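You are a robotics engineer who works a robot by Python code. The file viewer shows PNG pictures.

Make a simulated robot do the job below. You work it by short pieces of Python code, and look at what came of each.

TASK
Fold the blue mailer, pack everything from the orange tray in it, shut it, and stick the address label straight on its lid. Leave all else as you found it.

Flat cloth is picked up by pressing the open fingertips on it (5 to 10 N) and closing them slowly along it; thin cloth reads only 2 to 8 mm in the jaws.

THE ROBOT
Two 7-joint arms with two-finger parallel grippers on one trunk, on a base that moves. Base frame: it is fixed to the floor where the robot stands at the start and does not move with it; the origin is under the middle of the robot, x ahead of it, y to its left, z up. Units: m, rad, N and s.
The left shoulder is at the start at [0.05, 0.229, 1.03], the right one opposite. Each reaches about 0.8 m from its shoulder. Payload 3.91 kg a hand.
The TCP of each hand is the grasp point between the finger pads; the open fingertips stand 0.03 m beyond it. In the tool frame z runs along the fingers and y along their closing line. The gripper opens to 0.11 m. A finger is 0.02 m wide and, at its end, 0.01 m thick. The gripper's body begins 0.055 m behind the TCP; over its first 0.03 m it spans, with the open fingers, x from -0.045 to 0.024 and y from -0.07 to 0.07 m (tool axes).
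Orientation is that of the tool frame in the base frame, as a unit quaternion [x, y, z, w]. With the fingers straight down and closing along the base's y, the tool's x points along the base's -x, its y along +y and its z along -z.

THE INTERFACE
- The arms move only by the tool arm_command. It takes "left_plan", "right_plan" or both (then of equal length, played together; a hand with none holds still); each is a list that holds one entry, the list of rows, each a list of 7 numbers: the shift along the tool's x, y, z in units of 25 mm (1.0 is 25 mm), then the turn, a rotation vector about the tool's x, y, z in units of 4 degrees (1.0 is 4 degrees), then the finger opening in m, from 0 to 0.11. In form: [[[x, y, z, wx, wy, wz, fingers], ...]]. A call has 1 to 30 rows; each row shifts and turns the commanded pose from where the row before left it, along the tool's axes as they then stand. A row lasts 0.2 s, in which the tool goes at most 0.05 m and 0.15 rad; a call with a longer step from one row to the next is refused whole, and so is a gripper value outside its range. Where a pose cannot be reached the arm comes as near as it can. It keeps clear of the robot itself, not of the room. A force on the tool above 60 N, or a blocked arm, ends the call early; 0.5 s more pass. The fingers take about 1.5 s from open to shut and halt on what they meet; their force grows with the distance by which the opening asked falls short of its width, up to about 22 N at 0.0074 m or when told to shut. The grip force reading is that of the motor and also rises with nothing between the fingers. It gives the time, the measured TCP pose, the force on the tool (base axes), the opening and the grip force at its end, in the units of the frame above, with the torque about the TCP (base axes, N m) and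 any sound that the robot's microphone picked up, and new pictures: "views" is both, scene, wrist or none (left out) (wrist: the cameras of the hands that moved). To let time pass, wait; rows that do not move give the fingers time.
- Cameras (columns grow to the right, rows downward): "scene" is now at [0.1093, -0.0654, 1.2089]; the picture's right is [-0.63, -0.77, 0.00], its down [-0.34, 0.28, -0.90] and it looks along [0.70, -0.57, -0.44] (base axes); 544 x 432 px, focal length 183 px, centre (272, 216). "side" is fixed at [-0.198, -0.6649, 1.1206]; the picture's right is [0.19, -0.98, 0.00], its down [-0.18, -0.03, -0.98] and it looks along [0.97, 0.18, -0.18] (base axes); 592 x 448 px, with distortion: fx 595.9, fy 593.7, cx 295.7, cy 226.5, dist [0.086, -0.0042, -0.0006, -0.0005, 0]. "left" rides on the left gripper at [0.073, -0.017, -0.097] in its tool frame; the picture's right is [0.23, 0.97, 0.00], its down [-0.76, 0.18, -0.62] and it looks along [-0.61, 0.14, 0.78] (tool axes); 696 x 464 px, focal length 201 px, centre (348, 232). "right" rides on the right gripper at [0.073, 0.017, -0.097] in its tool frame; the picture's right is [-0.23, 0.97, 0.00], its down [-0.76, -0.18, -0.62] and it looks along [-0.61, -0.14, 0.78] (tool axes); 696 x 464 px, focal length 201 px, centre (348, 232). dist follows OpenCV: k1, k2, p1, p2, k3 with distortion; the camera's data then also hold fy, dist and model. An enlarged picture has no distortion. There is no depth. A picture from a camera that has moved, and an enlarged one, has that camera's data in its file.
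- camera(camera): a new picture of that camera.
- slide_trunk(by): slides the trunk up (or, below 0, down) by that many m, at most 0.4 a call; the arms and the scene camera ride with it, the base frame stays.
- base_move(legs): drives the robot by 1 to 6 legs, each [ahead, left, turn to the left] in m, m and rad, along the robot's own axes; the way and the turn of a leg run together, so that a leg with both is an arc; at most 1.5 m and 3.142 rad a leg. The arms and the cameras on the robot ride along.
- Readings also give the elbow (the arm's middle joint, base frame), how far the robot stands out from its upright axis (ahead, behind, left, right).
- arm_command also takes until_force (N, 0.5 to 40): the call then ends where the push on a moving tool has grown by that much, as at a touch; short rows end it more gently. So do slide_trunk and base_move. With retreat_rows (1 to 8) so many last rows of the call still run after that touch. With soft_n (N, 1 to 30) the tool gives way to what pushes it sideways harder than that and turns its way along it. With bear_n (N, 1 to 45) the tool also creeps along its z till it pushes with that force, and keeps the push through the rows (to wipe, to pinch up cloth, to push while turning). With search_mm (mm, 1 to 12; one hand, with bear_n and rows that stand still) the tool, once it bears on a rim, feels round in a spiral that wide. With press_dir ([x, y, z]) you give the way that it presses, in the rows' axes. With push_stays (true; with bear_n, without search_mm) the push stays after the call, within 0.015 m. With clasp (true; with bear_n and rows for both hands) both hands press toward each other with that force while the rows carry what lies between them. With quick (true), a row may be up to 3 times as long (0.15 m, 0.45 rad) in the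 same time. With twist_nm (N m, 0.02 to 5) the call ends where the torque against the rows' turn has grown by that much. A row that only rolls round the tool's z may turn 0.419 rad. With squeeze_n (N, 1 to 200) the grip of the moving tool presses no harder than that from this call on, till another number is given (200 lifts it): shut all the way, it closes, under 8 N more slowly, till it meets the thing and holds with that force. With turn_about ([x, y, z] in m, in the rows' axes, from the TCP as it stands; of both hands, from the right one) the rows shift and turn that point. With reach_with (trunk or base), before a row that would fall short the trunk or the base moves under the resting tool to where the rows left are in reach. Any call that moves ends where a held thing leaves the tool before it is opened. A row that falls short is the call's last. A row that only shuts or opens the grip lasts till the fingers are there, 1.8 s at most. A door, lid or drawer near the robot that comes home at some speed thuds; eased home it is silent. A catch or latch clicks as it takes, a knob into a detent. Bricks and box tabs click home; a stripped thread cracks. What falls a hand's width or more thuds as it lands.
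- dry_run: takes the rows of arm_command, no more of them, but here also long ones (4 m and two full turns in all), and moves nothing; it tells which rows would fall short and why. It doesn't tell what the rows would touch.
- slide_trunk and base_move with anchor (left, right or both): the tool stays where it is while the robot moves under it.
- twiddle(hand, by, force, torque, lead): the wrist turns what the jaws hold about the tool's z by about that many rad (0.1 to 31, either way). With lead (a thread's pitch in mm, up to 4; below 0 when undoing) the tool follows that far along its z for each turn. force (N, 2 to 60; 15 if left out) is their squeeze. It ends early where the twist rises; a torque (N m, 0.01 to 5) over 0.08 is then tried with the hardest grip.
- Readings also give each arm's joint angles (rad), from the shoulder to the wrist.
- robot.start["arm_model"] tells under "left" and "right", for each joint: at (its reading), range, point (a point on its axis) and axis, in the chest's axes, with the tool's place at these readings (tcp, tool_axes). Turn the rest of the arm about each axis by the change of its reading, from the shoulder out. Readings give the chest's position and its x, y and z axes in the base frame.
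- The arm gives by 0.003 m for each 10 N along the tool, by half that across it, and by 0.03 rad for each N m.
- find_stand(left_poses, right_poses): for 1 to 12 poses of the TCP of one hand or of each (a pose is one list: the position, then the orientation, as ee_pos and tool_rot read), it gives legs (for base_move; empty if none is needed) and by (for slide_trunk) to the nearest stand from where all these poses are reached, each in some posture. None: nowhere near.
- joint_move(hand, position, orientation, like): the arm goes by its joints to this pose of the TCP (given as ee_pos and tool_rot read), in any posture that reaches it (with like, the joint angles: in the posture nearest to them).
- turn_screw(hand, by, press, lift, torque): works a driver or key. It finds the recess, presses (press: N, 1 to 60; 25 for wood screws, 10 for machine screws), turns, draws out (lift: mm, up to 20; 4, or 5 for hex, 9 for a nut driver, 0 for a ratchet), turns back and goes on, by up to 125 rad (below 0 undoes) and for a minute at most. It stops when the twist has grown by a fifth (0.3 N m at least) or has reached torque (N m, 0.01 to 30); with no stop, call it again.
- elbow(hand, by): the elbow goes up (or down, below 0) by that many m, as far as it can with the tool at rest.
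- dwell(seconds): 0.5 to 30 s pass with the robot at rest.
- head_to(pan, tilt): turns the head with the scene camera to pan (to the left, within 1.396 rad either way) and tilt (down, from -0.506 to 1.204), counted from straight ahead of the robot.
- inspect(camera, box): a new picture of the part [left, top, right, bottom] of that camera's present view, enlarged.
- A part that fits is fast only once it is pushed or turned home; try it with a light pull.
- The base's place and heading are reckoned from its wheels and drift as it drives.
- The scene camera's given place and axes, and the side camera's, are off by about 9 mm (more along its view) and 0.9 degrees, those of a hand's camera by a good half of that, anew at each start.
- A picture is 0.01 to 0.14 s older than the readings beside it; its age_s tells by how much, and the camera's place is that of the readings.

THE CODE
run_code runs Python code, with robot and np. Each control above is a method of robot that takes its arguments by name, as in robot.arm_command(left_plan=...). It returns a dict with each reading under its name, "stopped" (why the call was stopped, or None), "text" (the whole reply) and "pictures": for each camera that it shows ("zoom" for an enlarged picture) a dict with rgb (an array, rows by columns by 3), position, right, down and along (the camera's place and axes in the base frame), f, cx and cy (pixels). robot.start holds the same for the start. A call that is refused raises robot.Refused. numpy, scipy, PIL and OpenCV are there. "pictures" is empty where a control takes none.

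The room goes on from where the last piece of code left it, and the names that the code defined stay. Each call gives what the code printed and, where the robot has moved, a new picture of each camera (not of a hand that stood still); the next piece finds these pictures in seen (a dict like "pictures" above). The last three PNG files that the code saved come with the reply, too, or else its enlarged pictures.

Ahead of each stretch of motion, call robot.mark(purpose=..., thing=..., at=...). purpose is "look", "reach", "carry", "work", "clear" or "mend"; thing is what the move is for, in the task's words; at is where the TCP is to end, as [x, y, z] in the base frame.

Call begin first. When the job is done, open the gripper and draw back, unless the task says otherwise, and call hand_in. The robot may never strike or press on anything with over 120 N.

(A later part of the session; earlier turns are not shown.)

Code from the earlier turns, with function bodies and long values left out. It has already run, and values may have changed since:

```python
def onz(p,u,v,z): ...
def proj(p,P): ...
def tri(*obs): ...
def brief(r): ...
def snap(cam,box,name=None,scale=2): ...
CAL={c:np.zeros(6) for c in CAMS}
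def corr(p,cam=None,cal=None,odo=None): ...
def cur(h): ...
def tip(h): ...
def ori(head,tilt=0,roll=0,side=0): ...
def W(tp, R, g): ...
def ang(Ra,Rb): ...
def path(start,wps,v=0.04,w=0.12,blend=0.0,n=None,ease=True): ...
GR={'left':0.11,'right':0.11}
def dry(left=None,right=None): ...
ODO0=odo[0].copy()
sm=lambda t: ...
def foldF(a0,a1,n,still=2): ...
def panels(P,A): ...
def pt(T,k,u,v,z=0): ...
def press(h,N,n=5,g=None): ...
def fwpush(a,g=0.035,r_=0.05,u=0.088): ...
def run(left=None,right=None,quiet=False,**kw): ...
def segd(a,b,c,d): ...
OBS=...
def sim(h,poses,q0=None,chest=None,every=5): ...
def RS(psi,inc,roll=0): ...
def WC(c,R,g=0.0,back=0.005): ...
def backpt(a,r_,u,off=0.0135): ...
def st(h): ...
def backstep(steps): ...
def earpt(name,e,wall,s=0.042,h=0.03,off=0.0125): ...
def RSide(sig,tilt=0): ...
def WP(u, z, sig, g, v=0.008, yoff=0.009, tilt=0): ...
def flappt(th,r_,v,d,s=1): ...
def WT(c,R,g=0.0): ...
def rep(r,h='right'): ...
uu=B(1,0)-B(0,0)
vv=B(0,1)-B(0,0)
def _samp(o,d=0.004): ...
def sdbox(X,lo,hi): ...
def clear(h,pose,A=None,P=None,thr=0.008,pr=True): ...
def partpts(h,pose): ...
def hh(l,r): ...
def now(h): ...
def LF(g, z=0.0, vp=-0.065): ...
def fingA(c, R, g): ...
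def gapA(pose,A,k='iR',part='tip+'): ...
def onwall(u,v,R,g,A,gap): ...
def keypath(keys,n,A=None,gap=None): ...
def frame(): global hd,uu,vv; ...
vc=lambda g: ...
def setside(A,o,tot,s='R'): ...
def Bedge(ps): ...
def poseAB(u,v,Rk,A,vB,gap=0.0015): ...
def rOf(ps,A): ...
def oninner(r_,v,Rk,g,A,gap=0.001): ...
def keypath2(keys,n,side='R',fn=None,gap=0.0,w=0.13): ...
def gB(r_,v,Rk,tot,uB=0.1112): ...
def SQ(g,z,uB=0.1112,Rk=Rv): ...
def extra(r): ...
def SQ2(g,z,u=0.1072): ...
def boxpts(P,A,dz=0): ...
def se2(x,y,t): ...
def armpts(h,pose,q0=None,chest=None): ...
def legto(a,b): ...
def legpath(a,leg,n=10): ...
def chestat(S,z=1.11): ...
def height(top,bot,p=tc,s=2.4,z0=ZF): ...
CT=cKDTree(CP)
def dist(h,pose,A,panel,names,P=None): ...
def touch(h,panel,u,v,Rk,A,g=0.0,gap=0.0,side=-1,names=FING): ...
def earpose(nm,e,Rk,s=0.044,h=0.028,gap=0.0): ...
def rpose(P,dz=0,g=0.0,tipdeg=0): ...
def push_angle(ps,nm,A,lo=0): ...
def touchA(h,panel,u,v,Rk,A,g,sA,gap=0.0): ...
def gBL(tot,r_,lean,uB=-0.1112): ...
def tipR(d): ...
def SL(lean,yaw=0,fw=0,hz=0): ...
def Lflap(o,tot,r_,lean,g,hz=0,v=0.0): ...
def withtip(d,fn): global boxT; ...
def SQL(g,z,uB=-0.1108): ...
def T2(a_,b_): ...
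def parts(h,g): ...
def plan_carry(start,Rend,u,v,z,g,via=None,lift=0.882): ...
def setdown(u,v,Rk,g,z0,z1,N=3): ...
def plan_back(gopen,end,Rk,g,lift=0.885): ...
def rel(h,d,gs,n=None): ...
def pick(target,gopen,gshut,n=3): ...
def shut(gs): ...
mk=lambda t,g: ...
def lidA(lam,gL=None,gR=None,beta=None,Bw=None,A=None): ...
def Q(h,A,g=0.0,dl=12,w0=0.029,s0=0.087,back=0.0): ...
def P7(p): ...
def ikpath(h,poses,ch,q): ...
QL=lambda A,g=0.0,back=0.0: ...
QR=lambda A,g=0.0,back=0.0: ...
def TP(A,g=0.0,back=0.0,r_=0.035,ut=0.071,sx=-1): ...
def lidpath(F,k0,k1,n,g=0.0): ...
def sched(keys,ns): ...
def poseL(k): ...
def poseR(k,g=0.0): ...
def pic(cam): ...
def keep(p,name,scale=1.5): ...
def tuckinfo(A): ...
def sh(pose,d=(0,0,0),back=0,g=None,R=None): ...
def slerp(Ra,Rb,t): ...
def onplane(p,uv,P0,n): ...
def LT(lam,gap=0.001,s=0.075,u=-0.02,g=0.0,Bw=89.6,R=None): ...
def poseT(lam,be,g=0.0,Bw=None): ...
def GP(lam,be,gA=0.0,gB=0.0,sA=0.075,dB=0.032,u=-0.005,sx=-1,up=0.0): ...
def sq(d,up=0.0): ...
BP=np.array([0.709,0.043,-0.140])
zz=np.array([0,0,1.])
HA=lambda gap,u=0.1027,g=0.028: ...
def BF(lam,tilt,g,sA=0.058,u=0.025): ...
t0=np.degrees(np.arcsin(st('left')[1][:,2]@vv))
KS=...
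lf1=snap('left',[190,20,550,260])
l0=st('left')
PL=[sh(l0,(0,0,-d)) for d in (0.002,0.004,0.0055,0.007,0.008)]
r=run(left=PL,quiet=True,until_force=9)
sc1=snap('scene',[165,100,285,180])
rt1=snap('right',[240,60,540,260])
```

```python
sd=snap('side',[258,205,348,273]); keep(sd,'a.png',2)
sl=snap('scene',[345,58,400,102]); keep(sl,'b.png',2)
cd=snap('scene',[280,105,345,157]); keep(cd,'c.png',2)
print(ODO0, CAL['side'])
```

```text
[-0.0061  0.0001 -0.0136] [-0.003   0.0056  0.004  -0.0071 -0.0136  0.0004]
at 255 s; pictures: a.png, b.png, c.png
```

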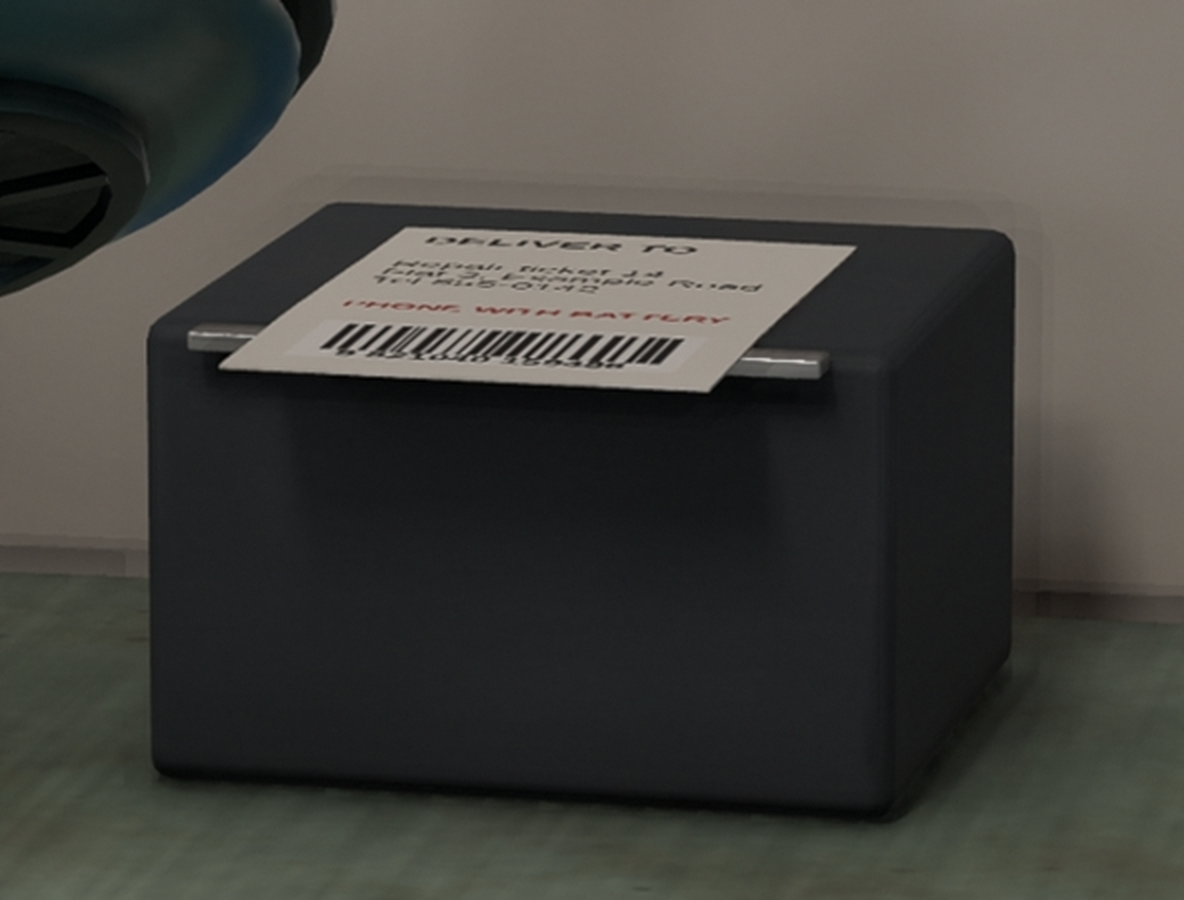

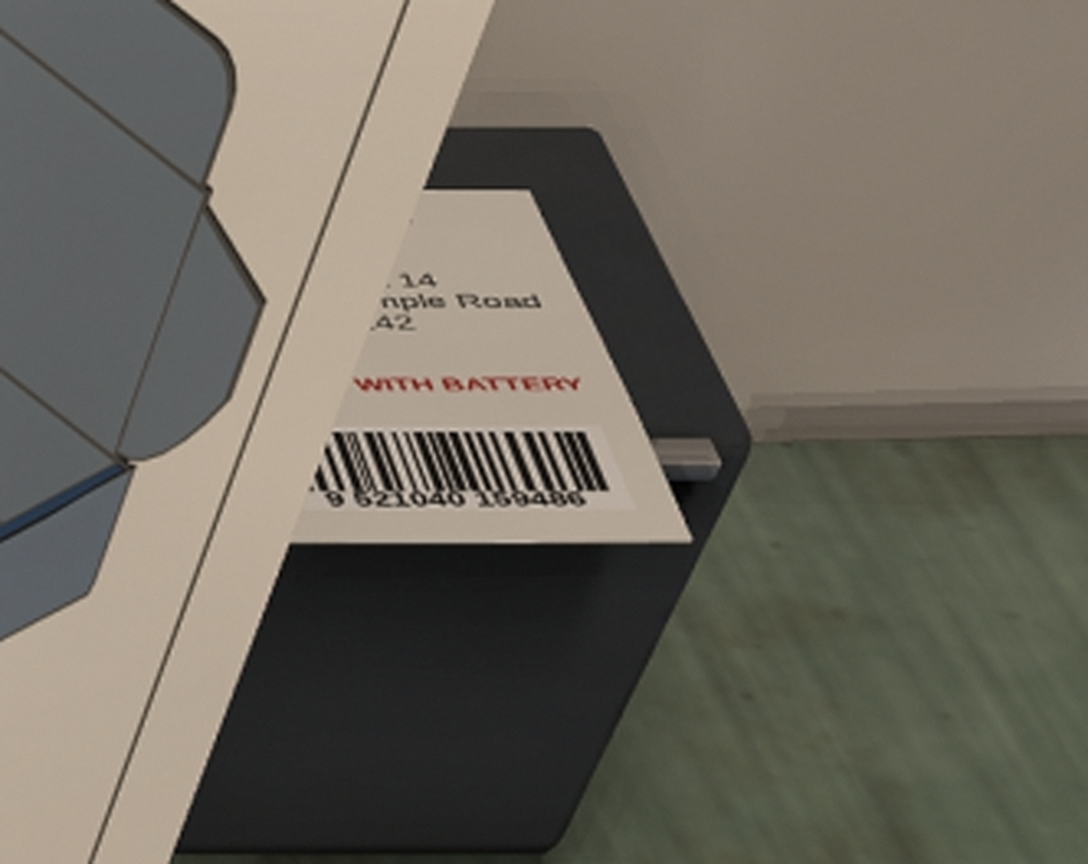

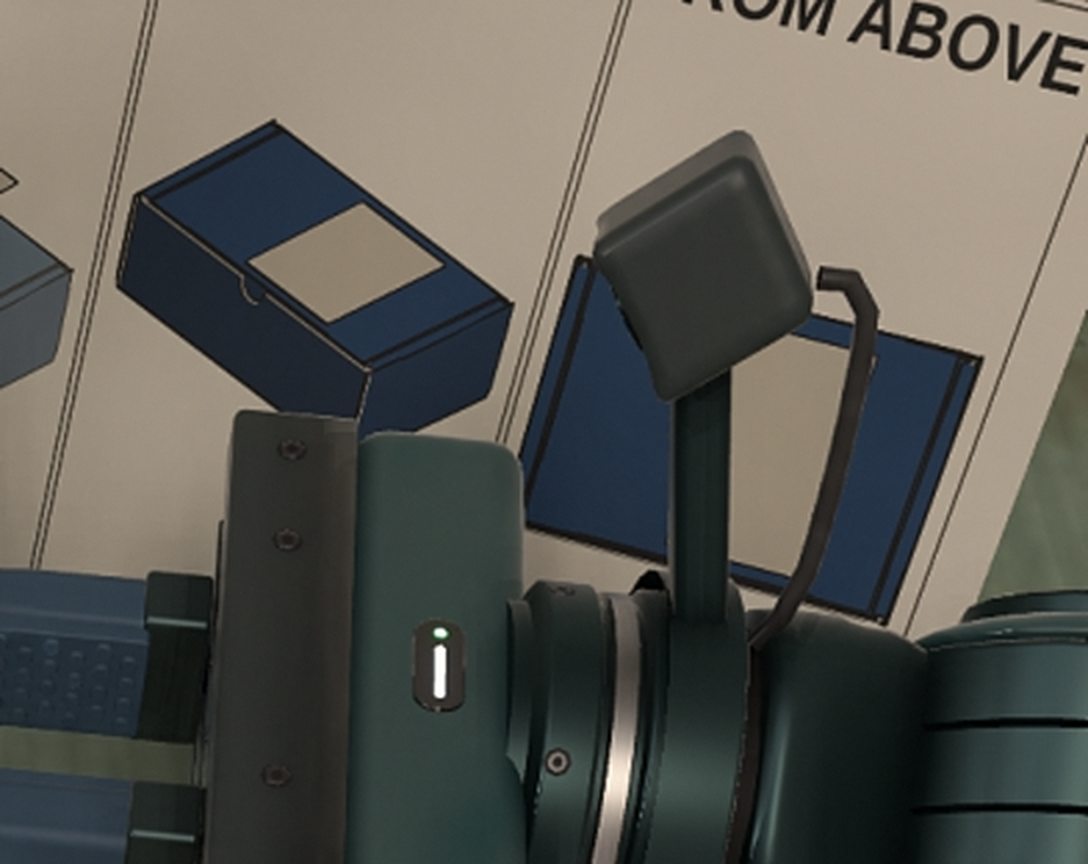

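```python
qs=corr(sl); qd=corr(sd,odo=ODO0)
print('scene bottom FR',onz(qs,555/2,850/2,0.799),'side',onz(qd,885/2,820/2,0.799),onz(qd,155/2,775/2,0.799))
print('tri FR',tri((qs,692/2,541/2),(qd,710/2,392/2)),'BR',tri((qs,531/2,190/2),(qd,857/2,247/2)),'bar',tri((qs,720/2,462/2),(qd,829/2,360/2)))
for z in (0.870,0.873,0.876):
    print(z,'scene',[onz(qs,u/2,v/2,z) for u,v in ((692,541),(531,190),(290,545),(425,188),(720,462),(750,440))])
    print(z,'side',[onz(qd,u/2,v/2,z) for u,v in ((710,392),(857,247),(219,368),(406,227))])
print(OBS)
```

```text
scene bottom FR [ 0.9709 -0.4872  0.799 ] side [ 0.9621 -0.4931  0.799 ] [ 0.9692 -0.3749  0.799 ]
tri FR (array([ 0.9433, -0.4683,  0.8699]), [0.0001, 0.0001]) BR (array([ 1.061 , -0.474 ,  0.8704]), [0.0002, 0.0002]) bar (array([ 0.9699, -0.4825,  0.8694]), [0.0007, 0.0007])
0.87 scene [array([ 0.9428, -0.468 ,  0.87  ]), array([ 1.0613, -0.4741,  0.87  ]), array([ 0.9446, -0.397 ,  0.87  ]), array([ 1.0629, -0.4541,  0.87  ]), array([ 0.9673, -0.4808,  0.87  ]), array([ 0.9741, -0.4884,  0.87  ])]
0.87 side [array([ 0.9433, -0.4684,  0.87  ]), array([ 1.064 , -0.4737,  0.87  ]), array([ 0.9481, -0.3908,  0.87  ]), array([ 1.0689, -0.396 ,  0.87  ])]
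0.873 scene [array([ 0.9372, -0.4646,  0.873 ]), array([ 1.0546, -0.4707,  0.873 ]), array([ 0.939 , -0.3942,  0.873 ]), array([ 1.0562, -0.4508,  0.873 ]), array([ 0.9615, -0.4773,  0.873 ]), array([ 0.9682, -0.4849,  0.873 ])]
0.873 side [array([ 0.9291, -0.4707,  0.873 ]), array([ 1.0484, -0.4759,  0.873 ]), array([ 0.9338, -0.3941,  0.873 ]), array([ 1.0532, -0.3991,  0.873 ])]
0.876 scene [array([ 0.9315, -0.4613,  0.876 ]), array([ 1.048 , -0.4673,  0.876 ]), array([ 0.9333, -0.3914,  0.876 ]), array([ 1.0496, -0.4476,  0.876 ]), array([ 0.9556, -0.4738,  0.876 ]), array([ 0.9623, -0.4814,  0.876 ])]
0.876 side [array([ 0.915, -0.473,  0.876]), array([ 1.0327, -0.4781,  0.876 ]), array([ 0.9196, -0.3973,  0.876 ]), array([ 1.0375, -0.4023,  0.876 ])]
{'card': (array([ 0.665, -0.279,  0.805]), array([ 0.8  , -0.343,  1.065])), 'cardtop': (array([ 0.8  , -0.343,  1.065]), array([0.9917, 0.044 , 1.065 ])), 'cardL': (array([0.8575, 0.102 , 0.803 ]), array([0.9917, 0.044 , 1.065 ]))}
at 255 s; pictures: none, as the robot has not moved
```

```python
ANG=lidA(-2.3,90,90,88,Bw=92)
LF=np.array([0.9425,-0.4320,0.870]); LH=-2.7
Rg=ori(LH,86,-90); print(Rg.round(2))
dl=np.array([np.cos(np.radians(LH)),np.sin(np.radians(LH)),0])
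r0=now('right'); R0=r0[1]
a1=sh(r0,(0.006,-0.003,0.012))
a2=W([0.64,-0.16,0.93],slerp(R0,Rg,0.2),0.028)
a3=W([0.68,-0.385,0.945],slerp(R0,Rg,0.65),0.028)
a4=W(LF-dl*0.14+[0,0,0.055],Rg,0.028)
a5=W(LF-dl*0.035+[0,0,0.035],Rg,0.028)
a6=W(LF-dl*0.01,Rg,0.028); a7=W(LF+dl*0.016,Rg,0.028)
PF=path(r0,[a1,a2,a3,a4,a5],v=0.04,w=0.135,blend=0.035)
for i,q in enumerate(PF):
    PP=partpts('right',q); print(i,(q[0]+0.03*q[1][:,2]).round(3),clear('right',q,pr=False),round(min(CT.query(X)[0].min() for X in PP.values()),3),round(min(X[:,2].min() for X in PP.values())-0.799,3))
sim('right',PF+[a6,a7],every=2); dry(right=PF+[a6,a7]); print(round(min(X[:,2].min() for X in partpts('right',a7).values())-0.799,3))
```

```text
[[-0.05 -0.07  1.  ]
 [-1.    0.   -0.05]
 [-0.   -1.   -0.07]]
0 [ 0.651 -0.062  0.889] {} 0.025 0.038
1 [ 0.647 -0.093  0.904] {} 0.04 0.036
2 [ 0.643 -0.126  0.917] {} 0.045 0.032
3 [ 0.642 -0.158  0.927] {} 0.052 0.029
4 [ 0.646 -0.19   0.933] {} 0.051 0.023
5 [ 0.652 -0.221  0.936] {} 0.049 0.018
6 [ 0.657 -0.252  0.938] {} 0.053 0.015
7 [ 0.663 -0.284  0.94 ] {} 0.042 0.015
8 [ 0.669 -0.316  0.942] {} 0.042 0.018
9 [ 0.674 -0.348  0.944] {} 0.059 0.023
10 [ 0.682 -0.375  0.944] {} 0.078 0.031
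11 [ 0.699 -0.391  0.942] {} 0.081 0.04
12 [ 0.721 -0.399  0.939] {} 0.076 0.05
13 [ 0.744 -0.406  0.936] {} 0.077 0.062
14 [ 0.766 -0.413  0.932] {} 0.084 0.07
15 [ 0.787 -0.42   0.928] {} 0.073 0.077
16 [ 0.815 -0.425  0.923] {} 0.064 0.076
17 [ 0.851 -0.428  0.916] {} 0.065 0.071
18 [ 0.889 -0.429  0.909] {} 0.069 0.063
19 [ 0.908 -0.43   0.905] {} 0.071 0.06
0 e0.000 [ 1.33  0.68 -1.97  1.59 -2.52 -0.74  0.61] el [ 0.45 -0.48  1.04] wr [ 0.62 -0.28  0.88]
2 e0.000 [ 1.29  0.9  -1.94  1.74 -2.37 -0.77  0.6 ] el [ 0.41 -0.52  1.04] wr [ 0.58 -0.33  0.88]
4 e0.000 [ 1.22  1.07 -1.9   1.83 -2.23 -0.83  0.64] el [ 0.36 -0.55  1.04] wr [ 0.54 -0.38  0.88]
6 e0.000 [ 1.16  1.18 -1.86  1.85 -2.07 -0.88  0.71] el [ 0.33 -0.57  1.04] wr [ 0.52 -0.41  0.87]
8 e0.000 [ 1.12  1.28 -1.82  1.87 -1.91 -0.9   0.8 ] el [ 0.3  -0.58  1.05] wr [ 0.5  -0.44  0.88]
10 e0.000 [ 1.1   1.37 -1.78  1.89 -1.72 -0.87  0.88] el [ 0.28 -0.59  1.06] wr [ 0.49 -0.47  0.89]
12 e0.000 [ 1.11  1.32 -1.72  1.88 -1.37 -0.78  0.8 ] el [ 0.29 -0.58  1.06] wr [ 0.51 -0.45  0.9 ]
14 e0.000 [ 1.14  1.23 -1.66  1.84 -0.95 -0.72  0.63] el [ 0.32 -0.57  1.05] wr [ 0.55 -0.43  0.92]
16 e0.000 [ 1.21  1.1  -1.64  1.7  -0.59 -0.69  0.49] el [ 0.35 -0.56  1.05] wr [ 0.6  -0.42  0.94]
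18 e0.000 [ 1.21  0.89 -1.6   1.34 -0.62 -0.55  0.57] el [ 0.41 -0.52  1.03] wr [ 0.67 -0.42  0.92]
20 e0.000 [ 1.13  0.69 -1.51  0.98 -0.9  -0.43  0.8 ] el [ 0.44 -0.48  1.  ] wr [ 0.71 -0.42  0.89]
21 e0.000 [ 1.14  0.58 -1.48  0.77 -1.08 -0.35  0.97] el [ 0.46 -0.45  0.99] wr [ 0.74 -0.42  0.89]
{'card': (np.float64(0.028), 'body', 3), 'cardtop': (np.float64(0.096), 'body', 18)}
every row is in reach
0.025
at 255 s; pictures: scene, side
```

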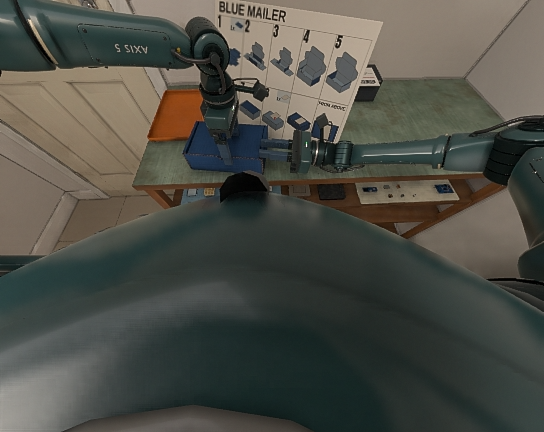

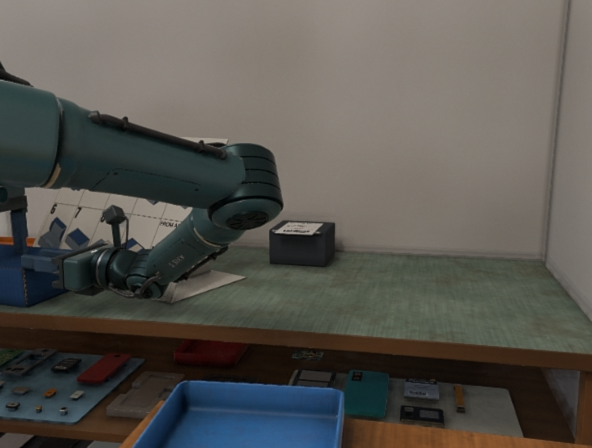

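```python
print(ang(ori(82,91,-180),R0))
wp=[a1,W([0.645,-0.15,0.915],ori(72,84,-166),0.028),W([0.655,-0.26,0.93],ori(55,80,-147),0.028),W([0.685,-0.375,0.935],ori(34,79,-126),0.028),W([0.755,-0.415,0.932],ori(13,81,-105),0.028),W(LF-dl*0.11+[0,0,0.052],Rg,0.028),W(LF-dl*0.035+[0,0,0.04],Rg,0.028)]
PF=[sh(r0,(0.001,0,0.004))]+path(sh(r0,(0.001,0,0.004)),wp,v=0.04,w=0.135,blend=0.02)
for i,q in enumerate(PF):
    PP=partpts('right',q); print(i,(q[0]+0.03*q[1][:,2]).round(3),clear('right',q,pr=False),round(min(CT.query(X)[0].min() for X in PP.values()),3),round(min(X[:,2].min() for X in PP.values())-0.799,3))
sim('right',PF+[a6,a7],every=3); dry(right=PF+[a6,a7])
print(st('right')[0]-r0[0], max(np.linalg.norm(a[0]-b[0]) for a,b in zip(PF,PF[1:])), max(ang(a[1],b[1]) for a,b in zip(PF,PF[1:])))
```

```text
0.02108304698840799
0 [ 0.655 -0.052  0.881] {'tip-/F': 6.3, 'tip-/eFR': 7.1, 'tip+/oR': 4.6, 'tip-/oR': 4.4, 'tip+/sR': 4.6, 'tip-/sR': 4.4, 'tip+/iR': 5.2, 'tip-/iR': 5.0} 0.017 0.032
1 [ 0.651 -0.066  0.891] {} 0.029 0.043
2 [ 0.648 -0.102  0.902] {} 0.046 0.057
3 [ 0.646 -0.138  0.912] {} 0.052 0.07
4 [ 0.647 -0.17   0.918] {} 0.053 0.077
5 [ 0.65  -0.2    0.922] {} 0.054 0.082
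6 [ 0.653 -0.231  0.926] {} 0.061 0.087
7 [ 0.656 -0.261  0.93 ] {} 0.05 0.093
8 [ 0.663 -0.288  0.932] {} 0.04 0.095
9 [ 0.67  -0.315  0.933] {} 0.047 0.095
10 [ 0.677 -0.342  0.934] {} 0.061 0.095
11 [ 0.684 -0.368  0.935] {} 0.072 0.096
12 [ 0.698 -0.382  0.935] {} 0.07 0.094
13 [ 0.715 -0.391  0.934] {} 0.068 0.092
14 [ 0.731 -0.401  0.933] {} 0.071 0.09
15 [ 0.748 -0.41   0.933] {} 0.08 0.09
16 [ 0.769 -0.417  0.93 ] {} 0.089 0.087
17 [ 0.794 -0.421  0.927] {} 0.076 0.082
18 [ 0.819 -0.425  0.924] {} 0.066 0.078
19 [ 0.85  -0.428  0.919] {} 0.064 0.074
20 [ 0.888 -0.429  0.913] {} 0.067 0.068
21 [ 0.908 -0.43   0.91 ] {} 0.07 0.065
0 e0.000 [ 1.32  0.64 -1.97  1.54 -2.54 -0.74  0.62] el [ 0.46 -0.47  1.03] wr [ 0.62 -0.27  0.87]
3 e0.000 [ 1.56  0.93 -2.14  1.82 -2.47 -0.6   0.83] el [ 0.41 -0.53  1.09] wr [ 0.58 -0.35  0.93]
6 e0.000 [ 1.73  1.2  -2.25  1.94 -2.47 -0.48  1.12] el [ 0.33 -0.57  1.11] wr [ 0.54 -0.42  0.96]
9 e0.000 [ 1.76  1.39 -2.24  1.96 -2.44 -0.37  1.39] el [ 0.28 -0.59  1.1 ] wr [ 0.52 -0.47  0.97]
12 e0.000 [ 1.62  1.46 -2.06  1.93 -2.05 -0.25  1.31] el [ 0.26 -0.59  1.1 ] wr [ 0.51 -0.49  0.97]
15 e0.000 [ 1.49  1.35 -1.93  1.88 -0.94 -0.35  0.55] el [ 0.29 -0.59  1.09] wr [ 0.54 -0.47  0.97]
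18 e0.000 [ 1.41  1.1  -1.88  1.68 -0.61 -0.66  0.58] el [ 0.36 -0.56  1.07] wr [ 0.6  -0.43  0.94]
21 e0.000 [ 1.34  0.82 -1.79  1.24 -0.64 -0.55  0.72] el [ 0.43 -0.51  1.05] wr [ 0.69 -0.42  0.93]
23 e0.000 [ 1.22  0.57 -1.69  0.77 -1.   -0.41  1.07] el [ 0.47 -0.45  1.01] wr [ 0.74 -0.42  0.89]
{'card': (np.float64(0.025), 'hand', 0), 'cardtop': (np.float64(0.093), 'body', 20)}
every row is in reach
[-0.0002 -0.0002 -0.0023] 0.03908054784564078 0.13211969965359996
at 255 s; pictures: scene, side
```

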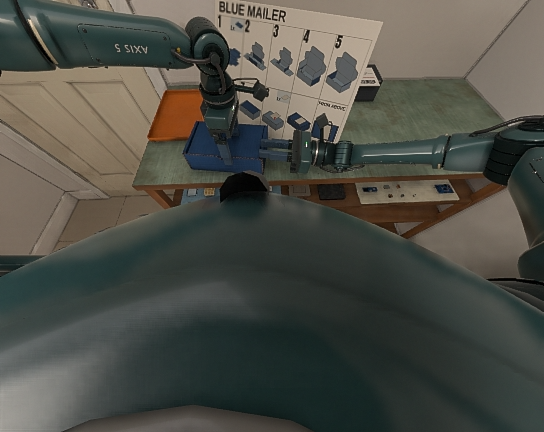

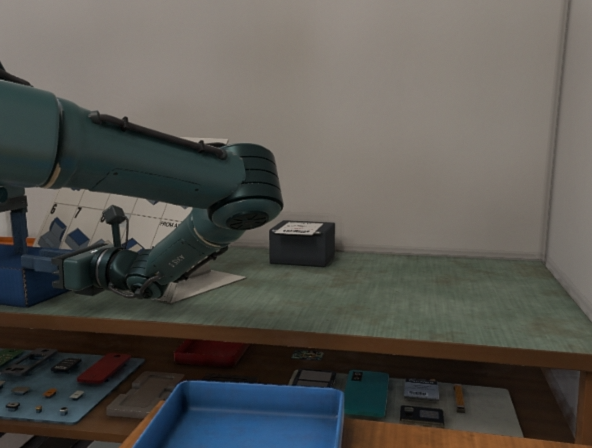

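```python
l0=now('left')
robot.mark(purpose='reach',thing='address label',at=[float(x) for x in PF[-1][0]])
r=run(left=[sh(l0,(0,0,d)) for d in (0.002,0.005,0.008)],right=PF,quiet=True); rep(r,'left'); rep(r)
keep(snap('scene',[165,100,285,180]),'a.png',2); rt1=snap('right',[150,60,510,300]); keep(rt1,'b.png',2); sd=snap('side',[235,185,365,283]); keep(sd,'c.png',2)
```

```text
None F uvz [ 0.4  0.4 -0.6] tip [ 0.0244 -0.0394  0.0678] w 0.096 0.1 el [0.5302, 0.2853, 1.149] q [1.763, 0.473, -1.868, 1.616, -1.405, 1.356, -0.562] {}
None F uvz [ 0.1 -0.4  0. ] tip [0.4405 0.2636 0.1049] w 0.0285 0.0 el [0.4292, -0.5076, 1.0543] q [1.386, 0.813, -1.869, 1.244, -0.623, -0.569, 0.731] {}
at 261 s; pictures: scene, right, left, side, a.png, b.png, c.png
```

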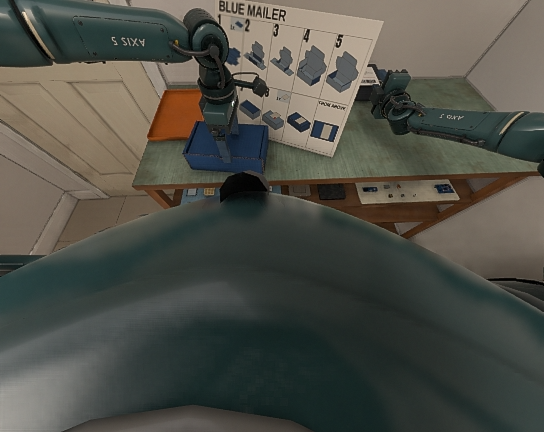

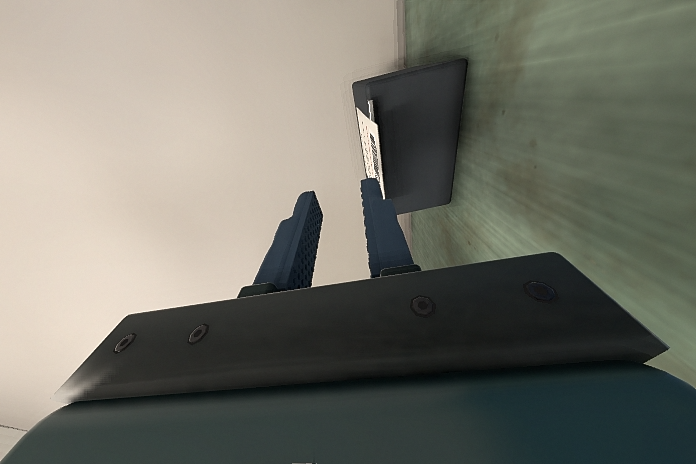

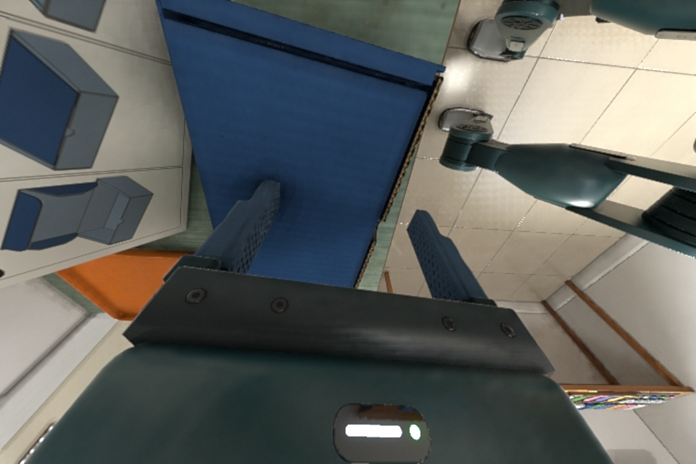

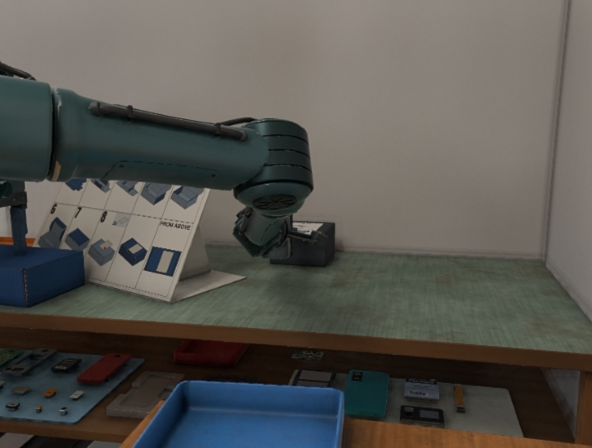

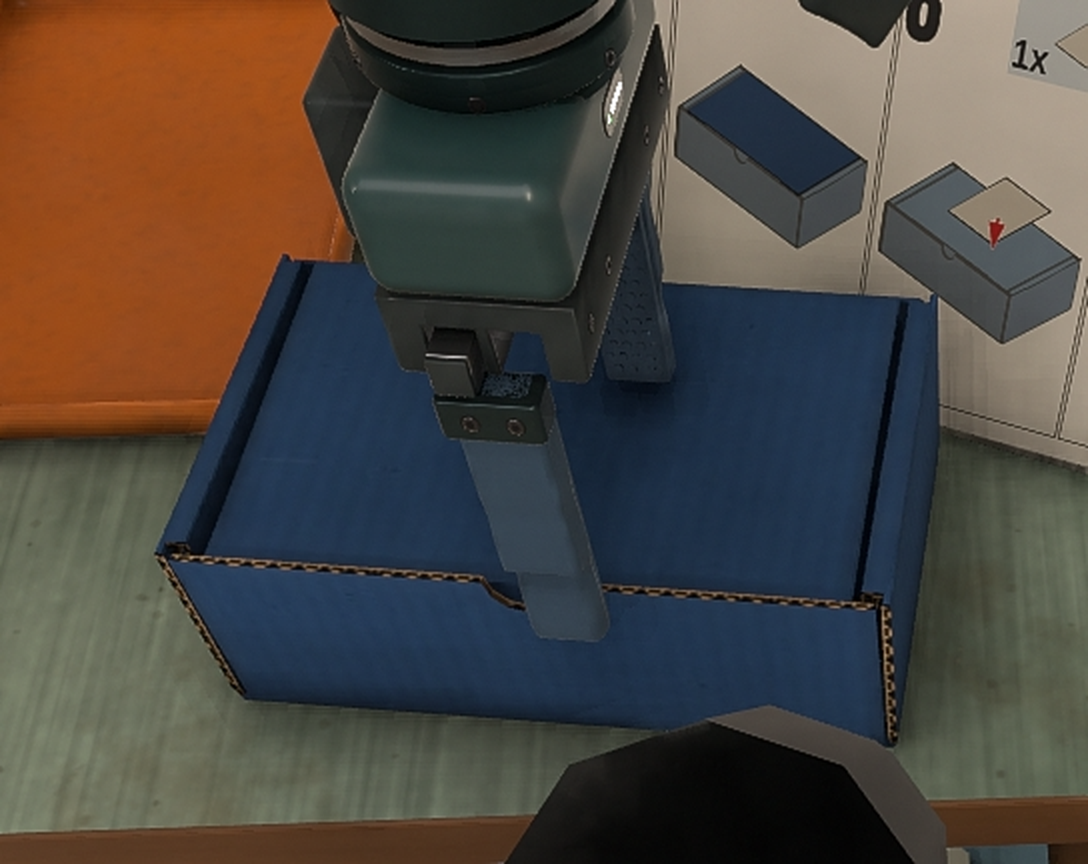

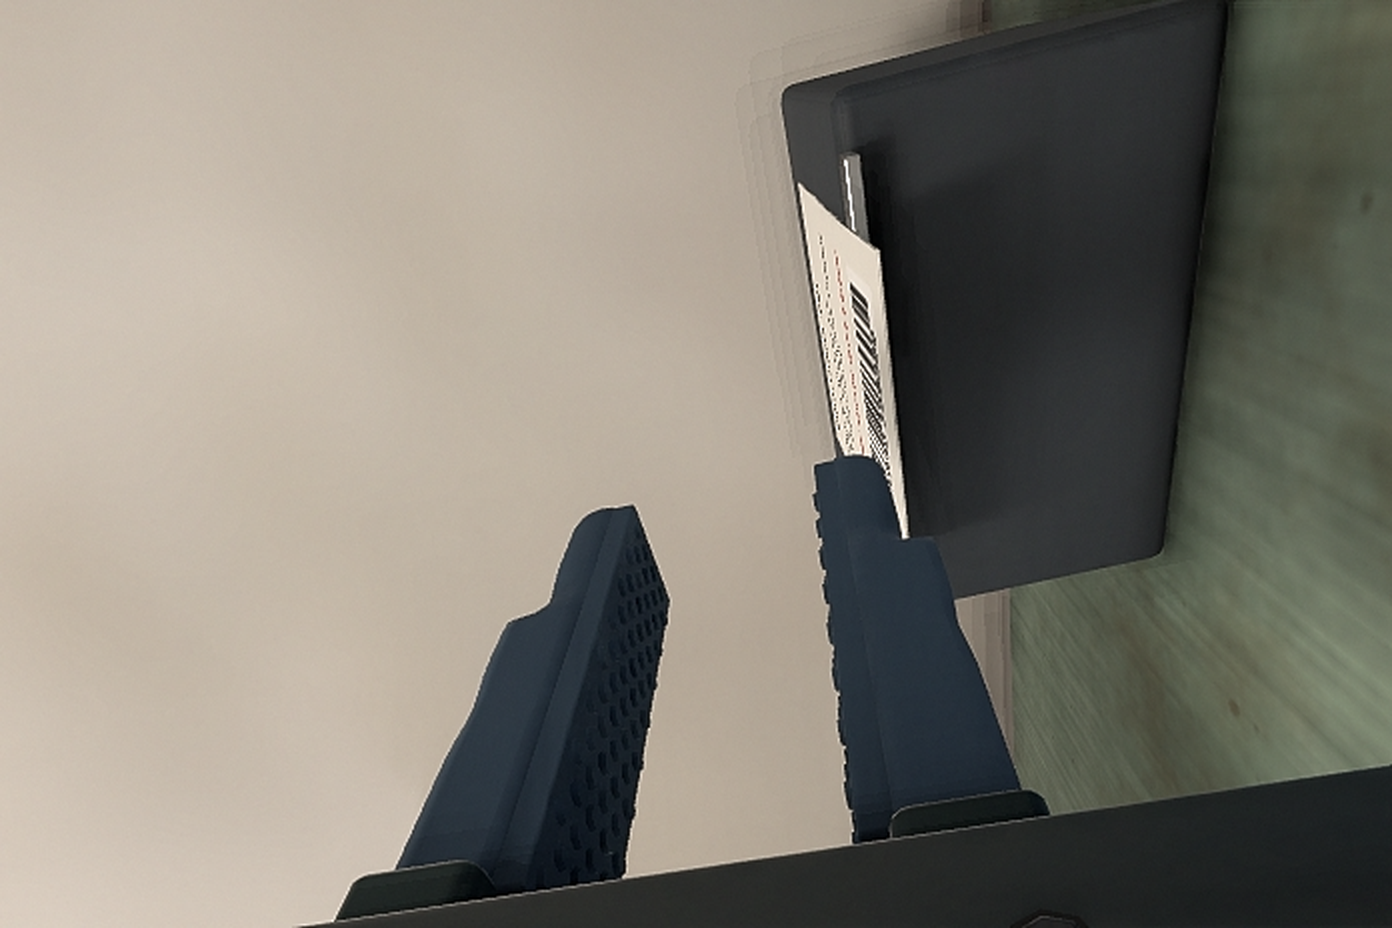

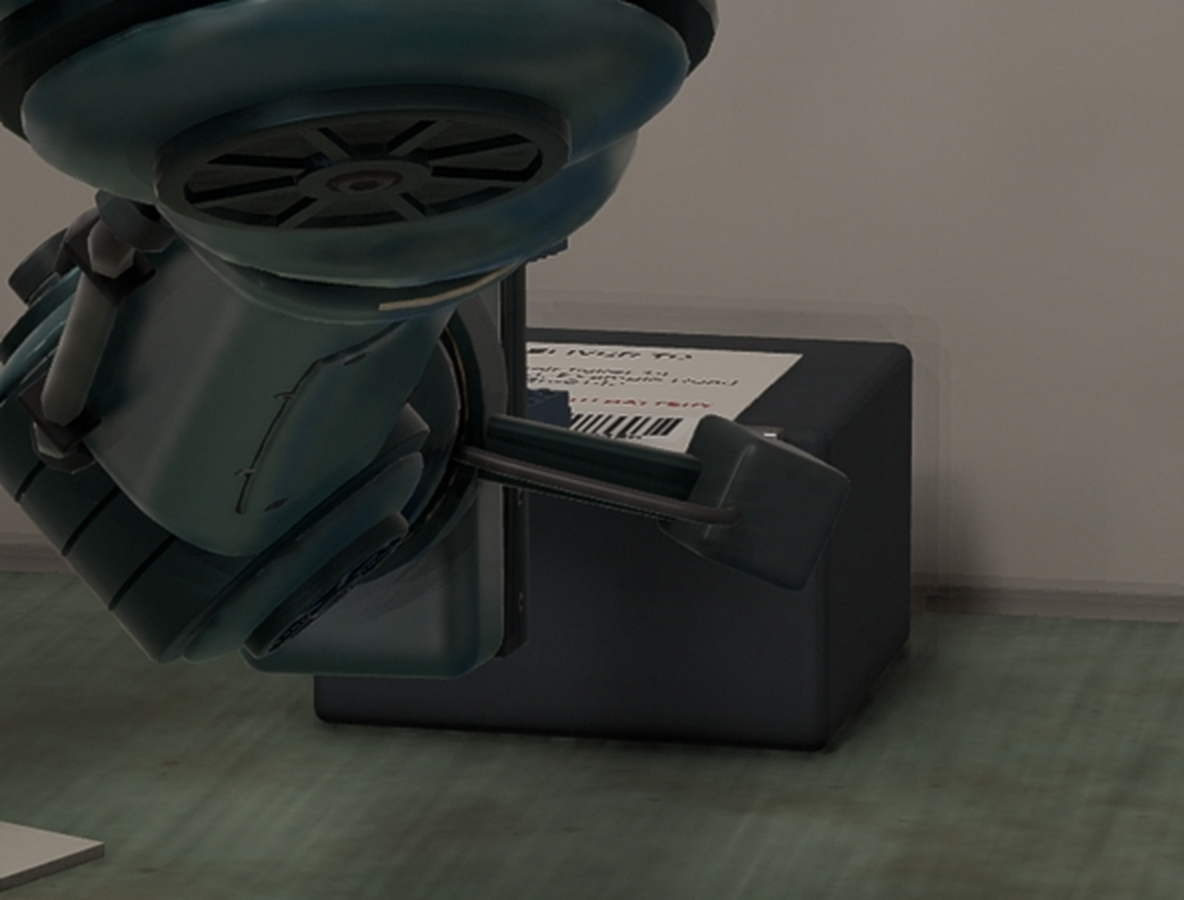

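```python
qr=corr(rt1)
print('FL',tri((qr,880/2,251/2),(qd,219/2,368/2)),'BL',tri((qr,799/2,184/2),(qd,406/2,227/2)))
def lab(x,L=0.119,Wd=0.078):
    c=np.array(x[:3]); d=np.array([np.cos(x[3]),np.sin(x[3]),0]); s=np.array([-d[1],d[0],0])
    return dict(FL=c+s*Wd/2,FR=c-s*Wd/2,BL=c+d*L+s*Wd/2,BR=c+d*L-s*Wd/2)
for z in (0.868,0.869,0.870,0.871): print(z,[onz(qr,u/2,v/2,z) for u,v in ((880,251),(799,184),(908,536),(843,455))])
C=lab(np.r_[LF,np.radians(LH)]); print({k:(proj(qr,v)[0]*2).round() for k,v in C.items()})
print(tip('right'),cur('right')[1].round(3))
```

```text
FL (array([ 0.1696, -0.5762,  1.0193]), [0.017, 0.017]) BL (array([ 0.719 , -0.4792,  0.9206]), [0.0205, 0.0205])
0.868 [array([ 0.9622, -0.4591,  0.868 ]), array([ 1.1171, -0.4624,  0.868 ]), array([ 0.9647, -0.3931,  0.868 ]), array([ 1.1038, -0.3637,  0.868 ])]
0.869 [array([ 0.9564, -0.46  ,  0.869 ]), array([ 1.1062, -0.4632,  0.869 ]), array([ 0.9588, -0.3962,  0.869 ]), array([ 1.0932, -0.3678,  0.869 ])]
0.87 [array([ 0.9506, -0.4609,  0.87  ]), array([ 1.0952, -0.464 ,  0.87  ]), array([ 0.9529, -0.3993,  0.87  ]), array([ 1.0827, -0.3718,  0.87  ])]
0.871 [array([ 0.9448, -0.4619,  0.871 ]), array([ 1.0843, -0.4648,  0.871 ]), array([ 0.947 , -0.4024,  0.871 ]), array([ 1.0722, -0.3759,  0.871 ])]
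{'FL': array([919., 576.]), 'FR': array([884., 194.]), 'BL': array([840., 402.]), 'BR': array([804., 142.])}
[ 0.9086 -0.43    0.9084] [[-0.048 -0.08   0.996]
 [-0.998 -0.023 -0.05 ]
 [ 0.027 -0.997 -0.078]]
at 261 s; pictures: none, as the robot has not moved
```

```python
print('FR',tri((qr,880/2,251/2),(qs,692/2,541/2)),'BR',tri((qr,799/2,184/2),(qs,531/2,190/2)),'bar',tri((qr,853/2,153/2),(qs,720/2,462/2)))
# fit with the right camera alone: label of known size, level, plus the dispenser's foot on the bench
from scipy.optimize import least_squares
def linedist(q,a,b,uv):
    A_,B_=proj(q,[a,b]); d=(B_-A_)/np.linalg.norm(B_-A_); w=np.array(uv)-A_; return d[0]*w[1]-d[1]*w[0]
def f(x):
    C=lab(x); return np.r_[proj(qr,C['FR'])[0]-[440,125.5],proj(qr,C['BR'])[0]-[399.5,92],linedist(qr,C['FR'],C['FL'],(454,268)),linedist(qr,C['BR'],C['BL'],(421.5,227.5)),(x[3]-np.radians(-2.7))*200]
s=least_squares(f,np.r_[LF,np.radians(LH)],x_scale=0.01); print(s.x,np.degrees(s.x[3]),f(s.x).round(1))
p=pic('right'); keep(snap('right',[330,40,490,230]),'a.png',2)
print('foot R',onz(corr(p),467,60,0.799),'foot L',onz(corr(p),451,204,0.799))
```

```text
FR (array([ 0.9357, -0.4636,  0.8731]), [0.0006, 0.0006]) BR (array([ 1.0495, -0.4677,  0.8747]), [0.0006, 0.0006]) bar (array([ 0.9617, -0.4771,  0.872 ]), [0.0009, 0.0009])
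[ 0.9392 -0.4238  0.8724 -0.0393] -2.253994069213902 [-0.4  0.8  1.7 -1.5 -0.5 -0.3  1.6]
foot R [ 0.9687 -0.4858  0.799 ] foot L [ 0.9693 -0.3681  0.799 ]
at 261 s; pictures: a.png
```

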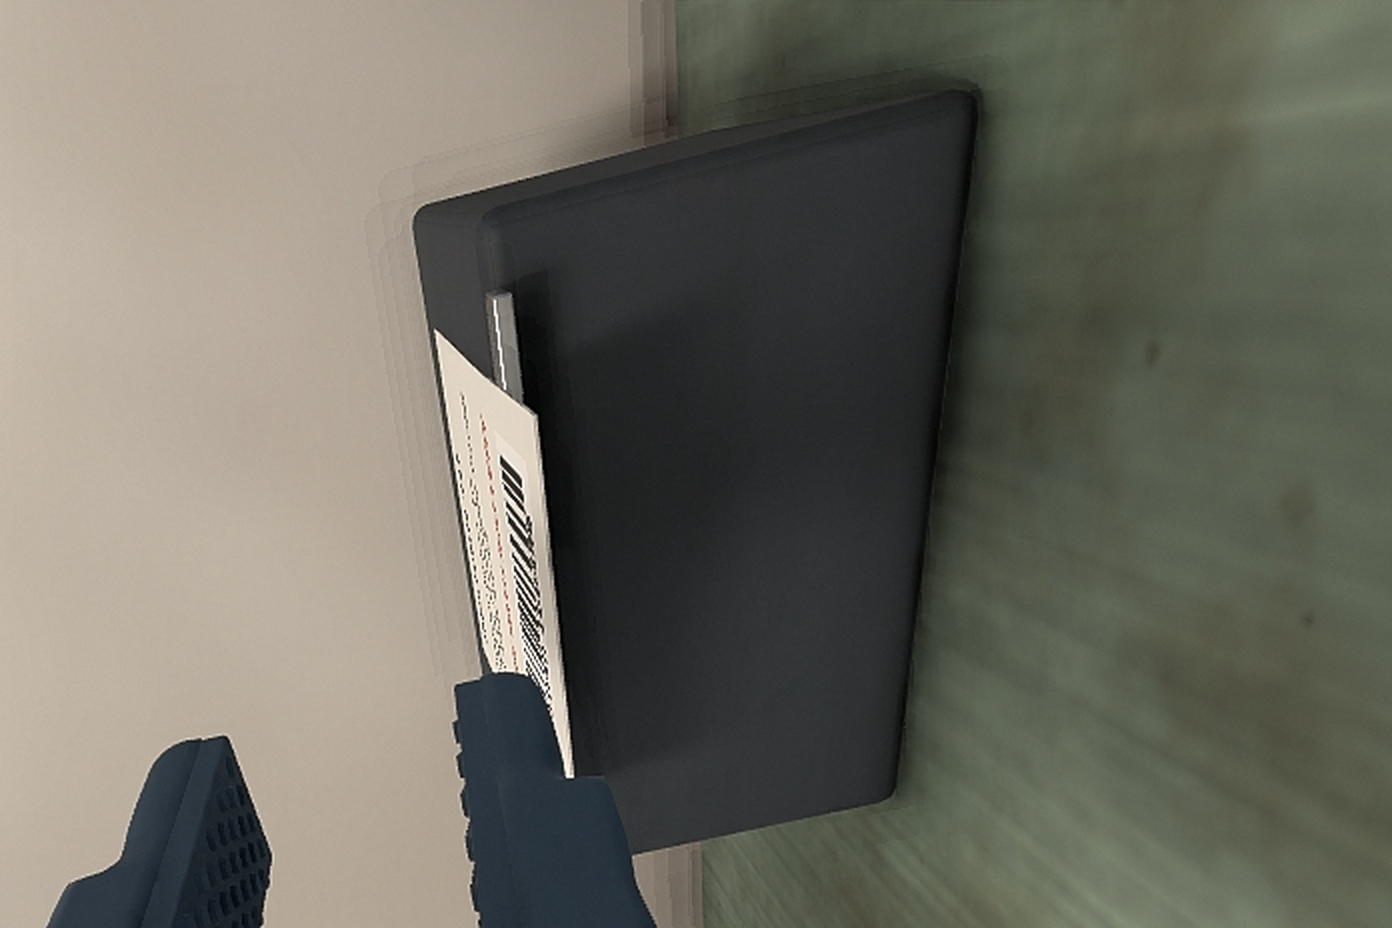

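```python
LF=np.array([0.938,-0.4245,0.8725]); LH=-2.5; dl=np.array([np.cos(np.radians(LH)),np.sin(np.radians(LH)),0]); Rg=ori(LH,89.5,-90)
PG=path(st('right'),[W(LF-dl*0.018+[0,0,0.004],Rg,0.024),W(LF-dl*0.008,Rg,0.024),W(LF+dl*0.012,Rg,0.024)],v=0.016,blend=0.004)
sim('right',PG,every=9); print(len(PG),[round(min(X[:,2].min() for X in partpts('right',q).values())-0.799,3) for q in PG])
robot.mark(purpose='reach',thing='address label',at=[float(x) for x in PG[-1][0]])
r=run(right=PG,quiet=True); brief(r)
rt1=snap('right',[230,10,470,290]); keep(rt1,'a.png',2); sl2=snap('scene',[345,58,400,102]); keep(sl2,'b.png',2)
```

```text
0 e0.000 [ 1.35  0.8  -1.83  1.22 -0.68 -0.57  0.79] el [ 0.43 -0.5   1.05] wr [ 0.69 -0.42  0.92]
5 e0.000 [ 1.23  0.6  -1.74  0.84 -1.   -0.52  1.09] el [ 0.46 -0.45  1.01] wr [ 0.73 -0.42  0.87]
{'card': (np.float64(0.067), 'hand', 0)}
6 [np.float64(0.058), np.float64(0.044), np.float64(0.03), np.float64(0.023), np.float64(0.022), np.float64(0.022)]
t=262.4 stopped=None
 l p=[0.6667, 0.0244, 0.9013] tip=[0.6667 0.0244 0.8713] z=[-0. -0. -1.] F=[0.8, -0.3, 0.4] T=[0.01, -0.04, 0.01] w=0.096 g=0.0 el=[0.5286, 0.2831, 1.1569]
 r p=[0.9201, -0.4248, 0.8703] tip=[ 0.9501 -0.426   0.8697] z=[ 1.   -0.04 -0.02] F=[0.4, 0.7, -0.1] T=[0.02, 0.01, 0.01] w=0.0245 g=0.0 el=[0.466, -0.4492, 1.0156]
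 right joints allow a turn about the tool's z of: [2.094, -4.363]
 stops so far: 1
at 262 s; pictures: scene, right, side, a.png, b.png
```

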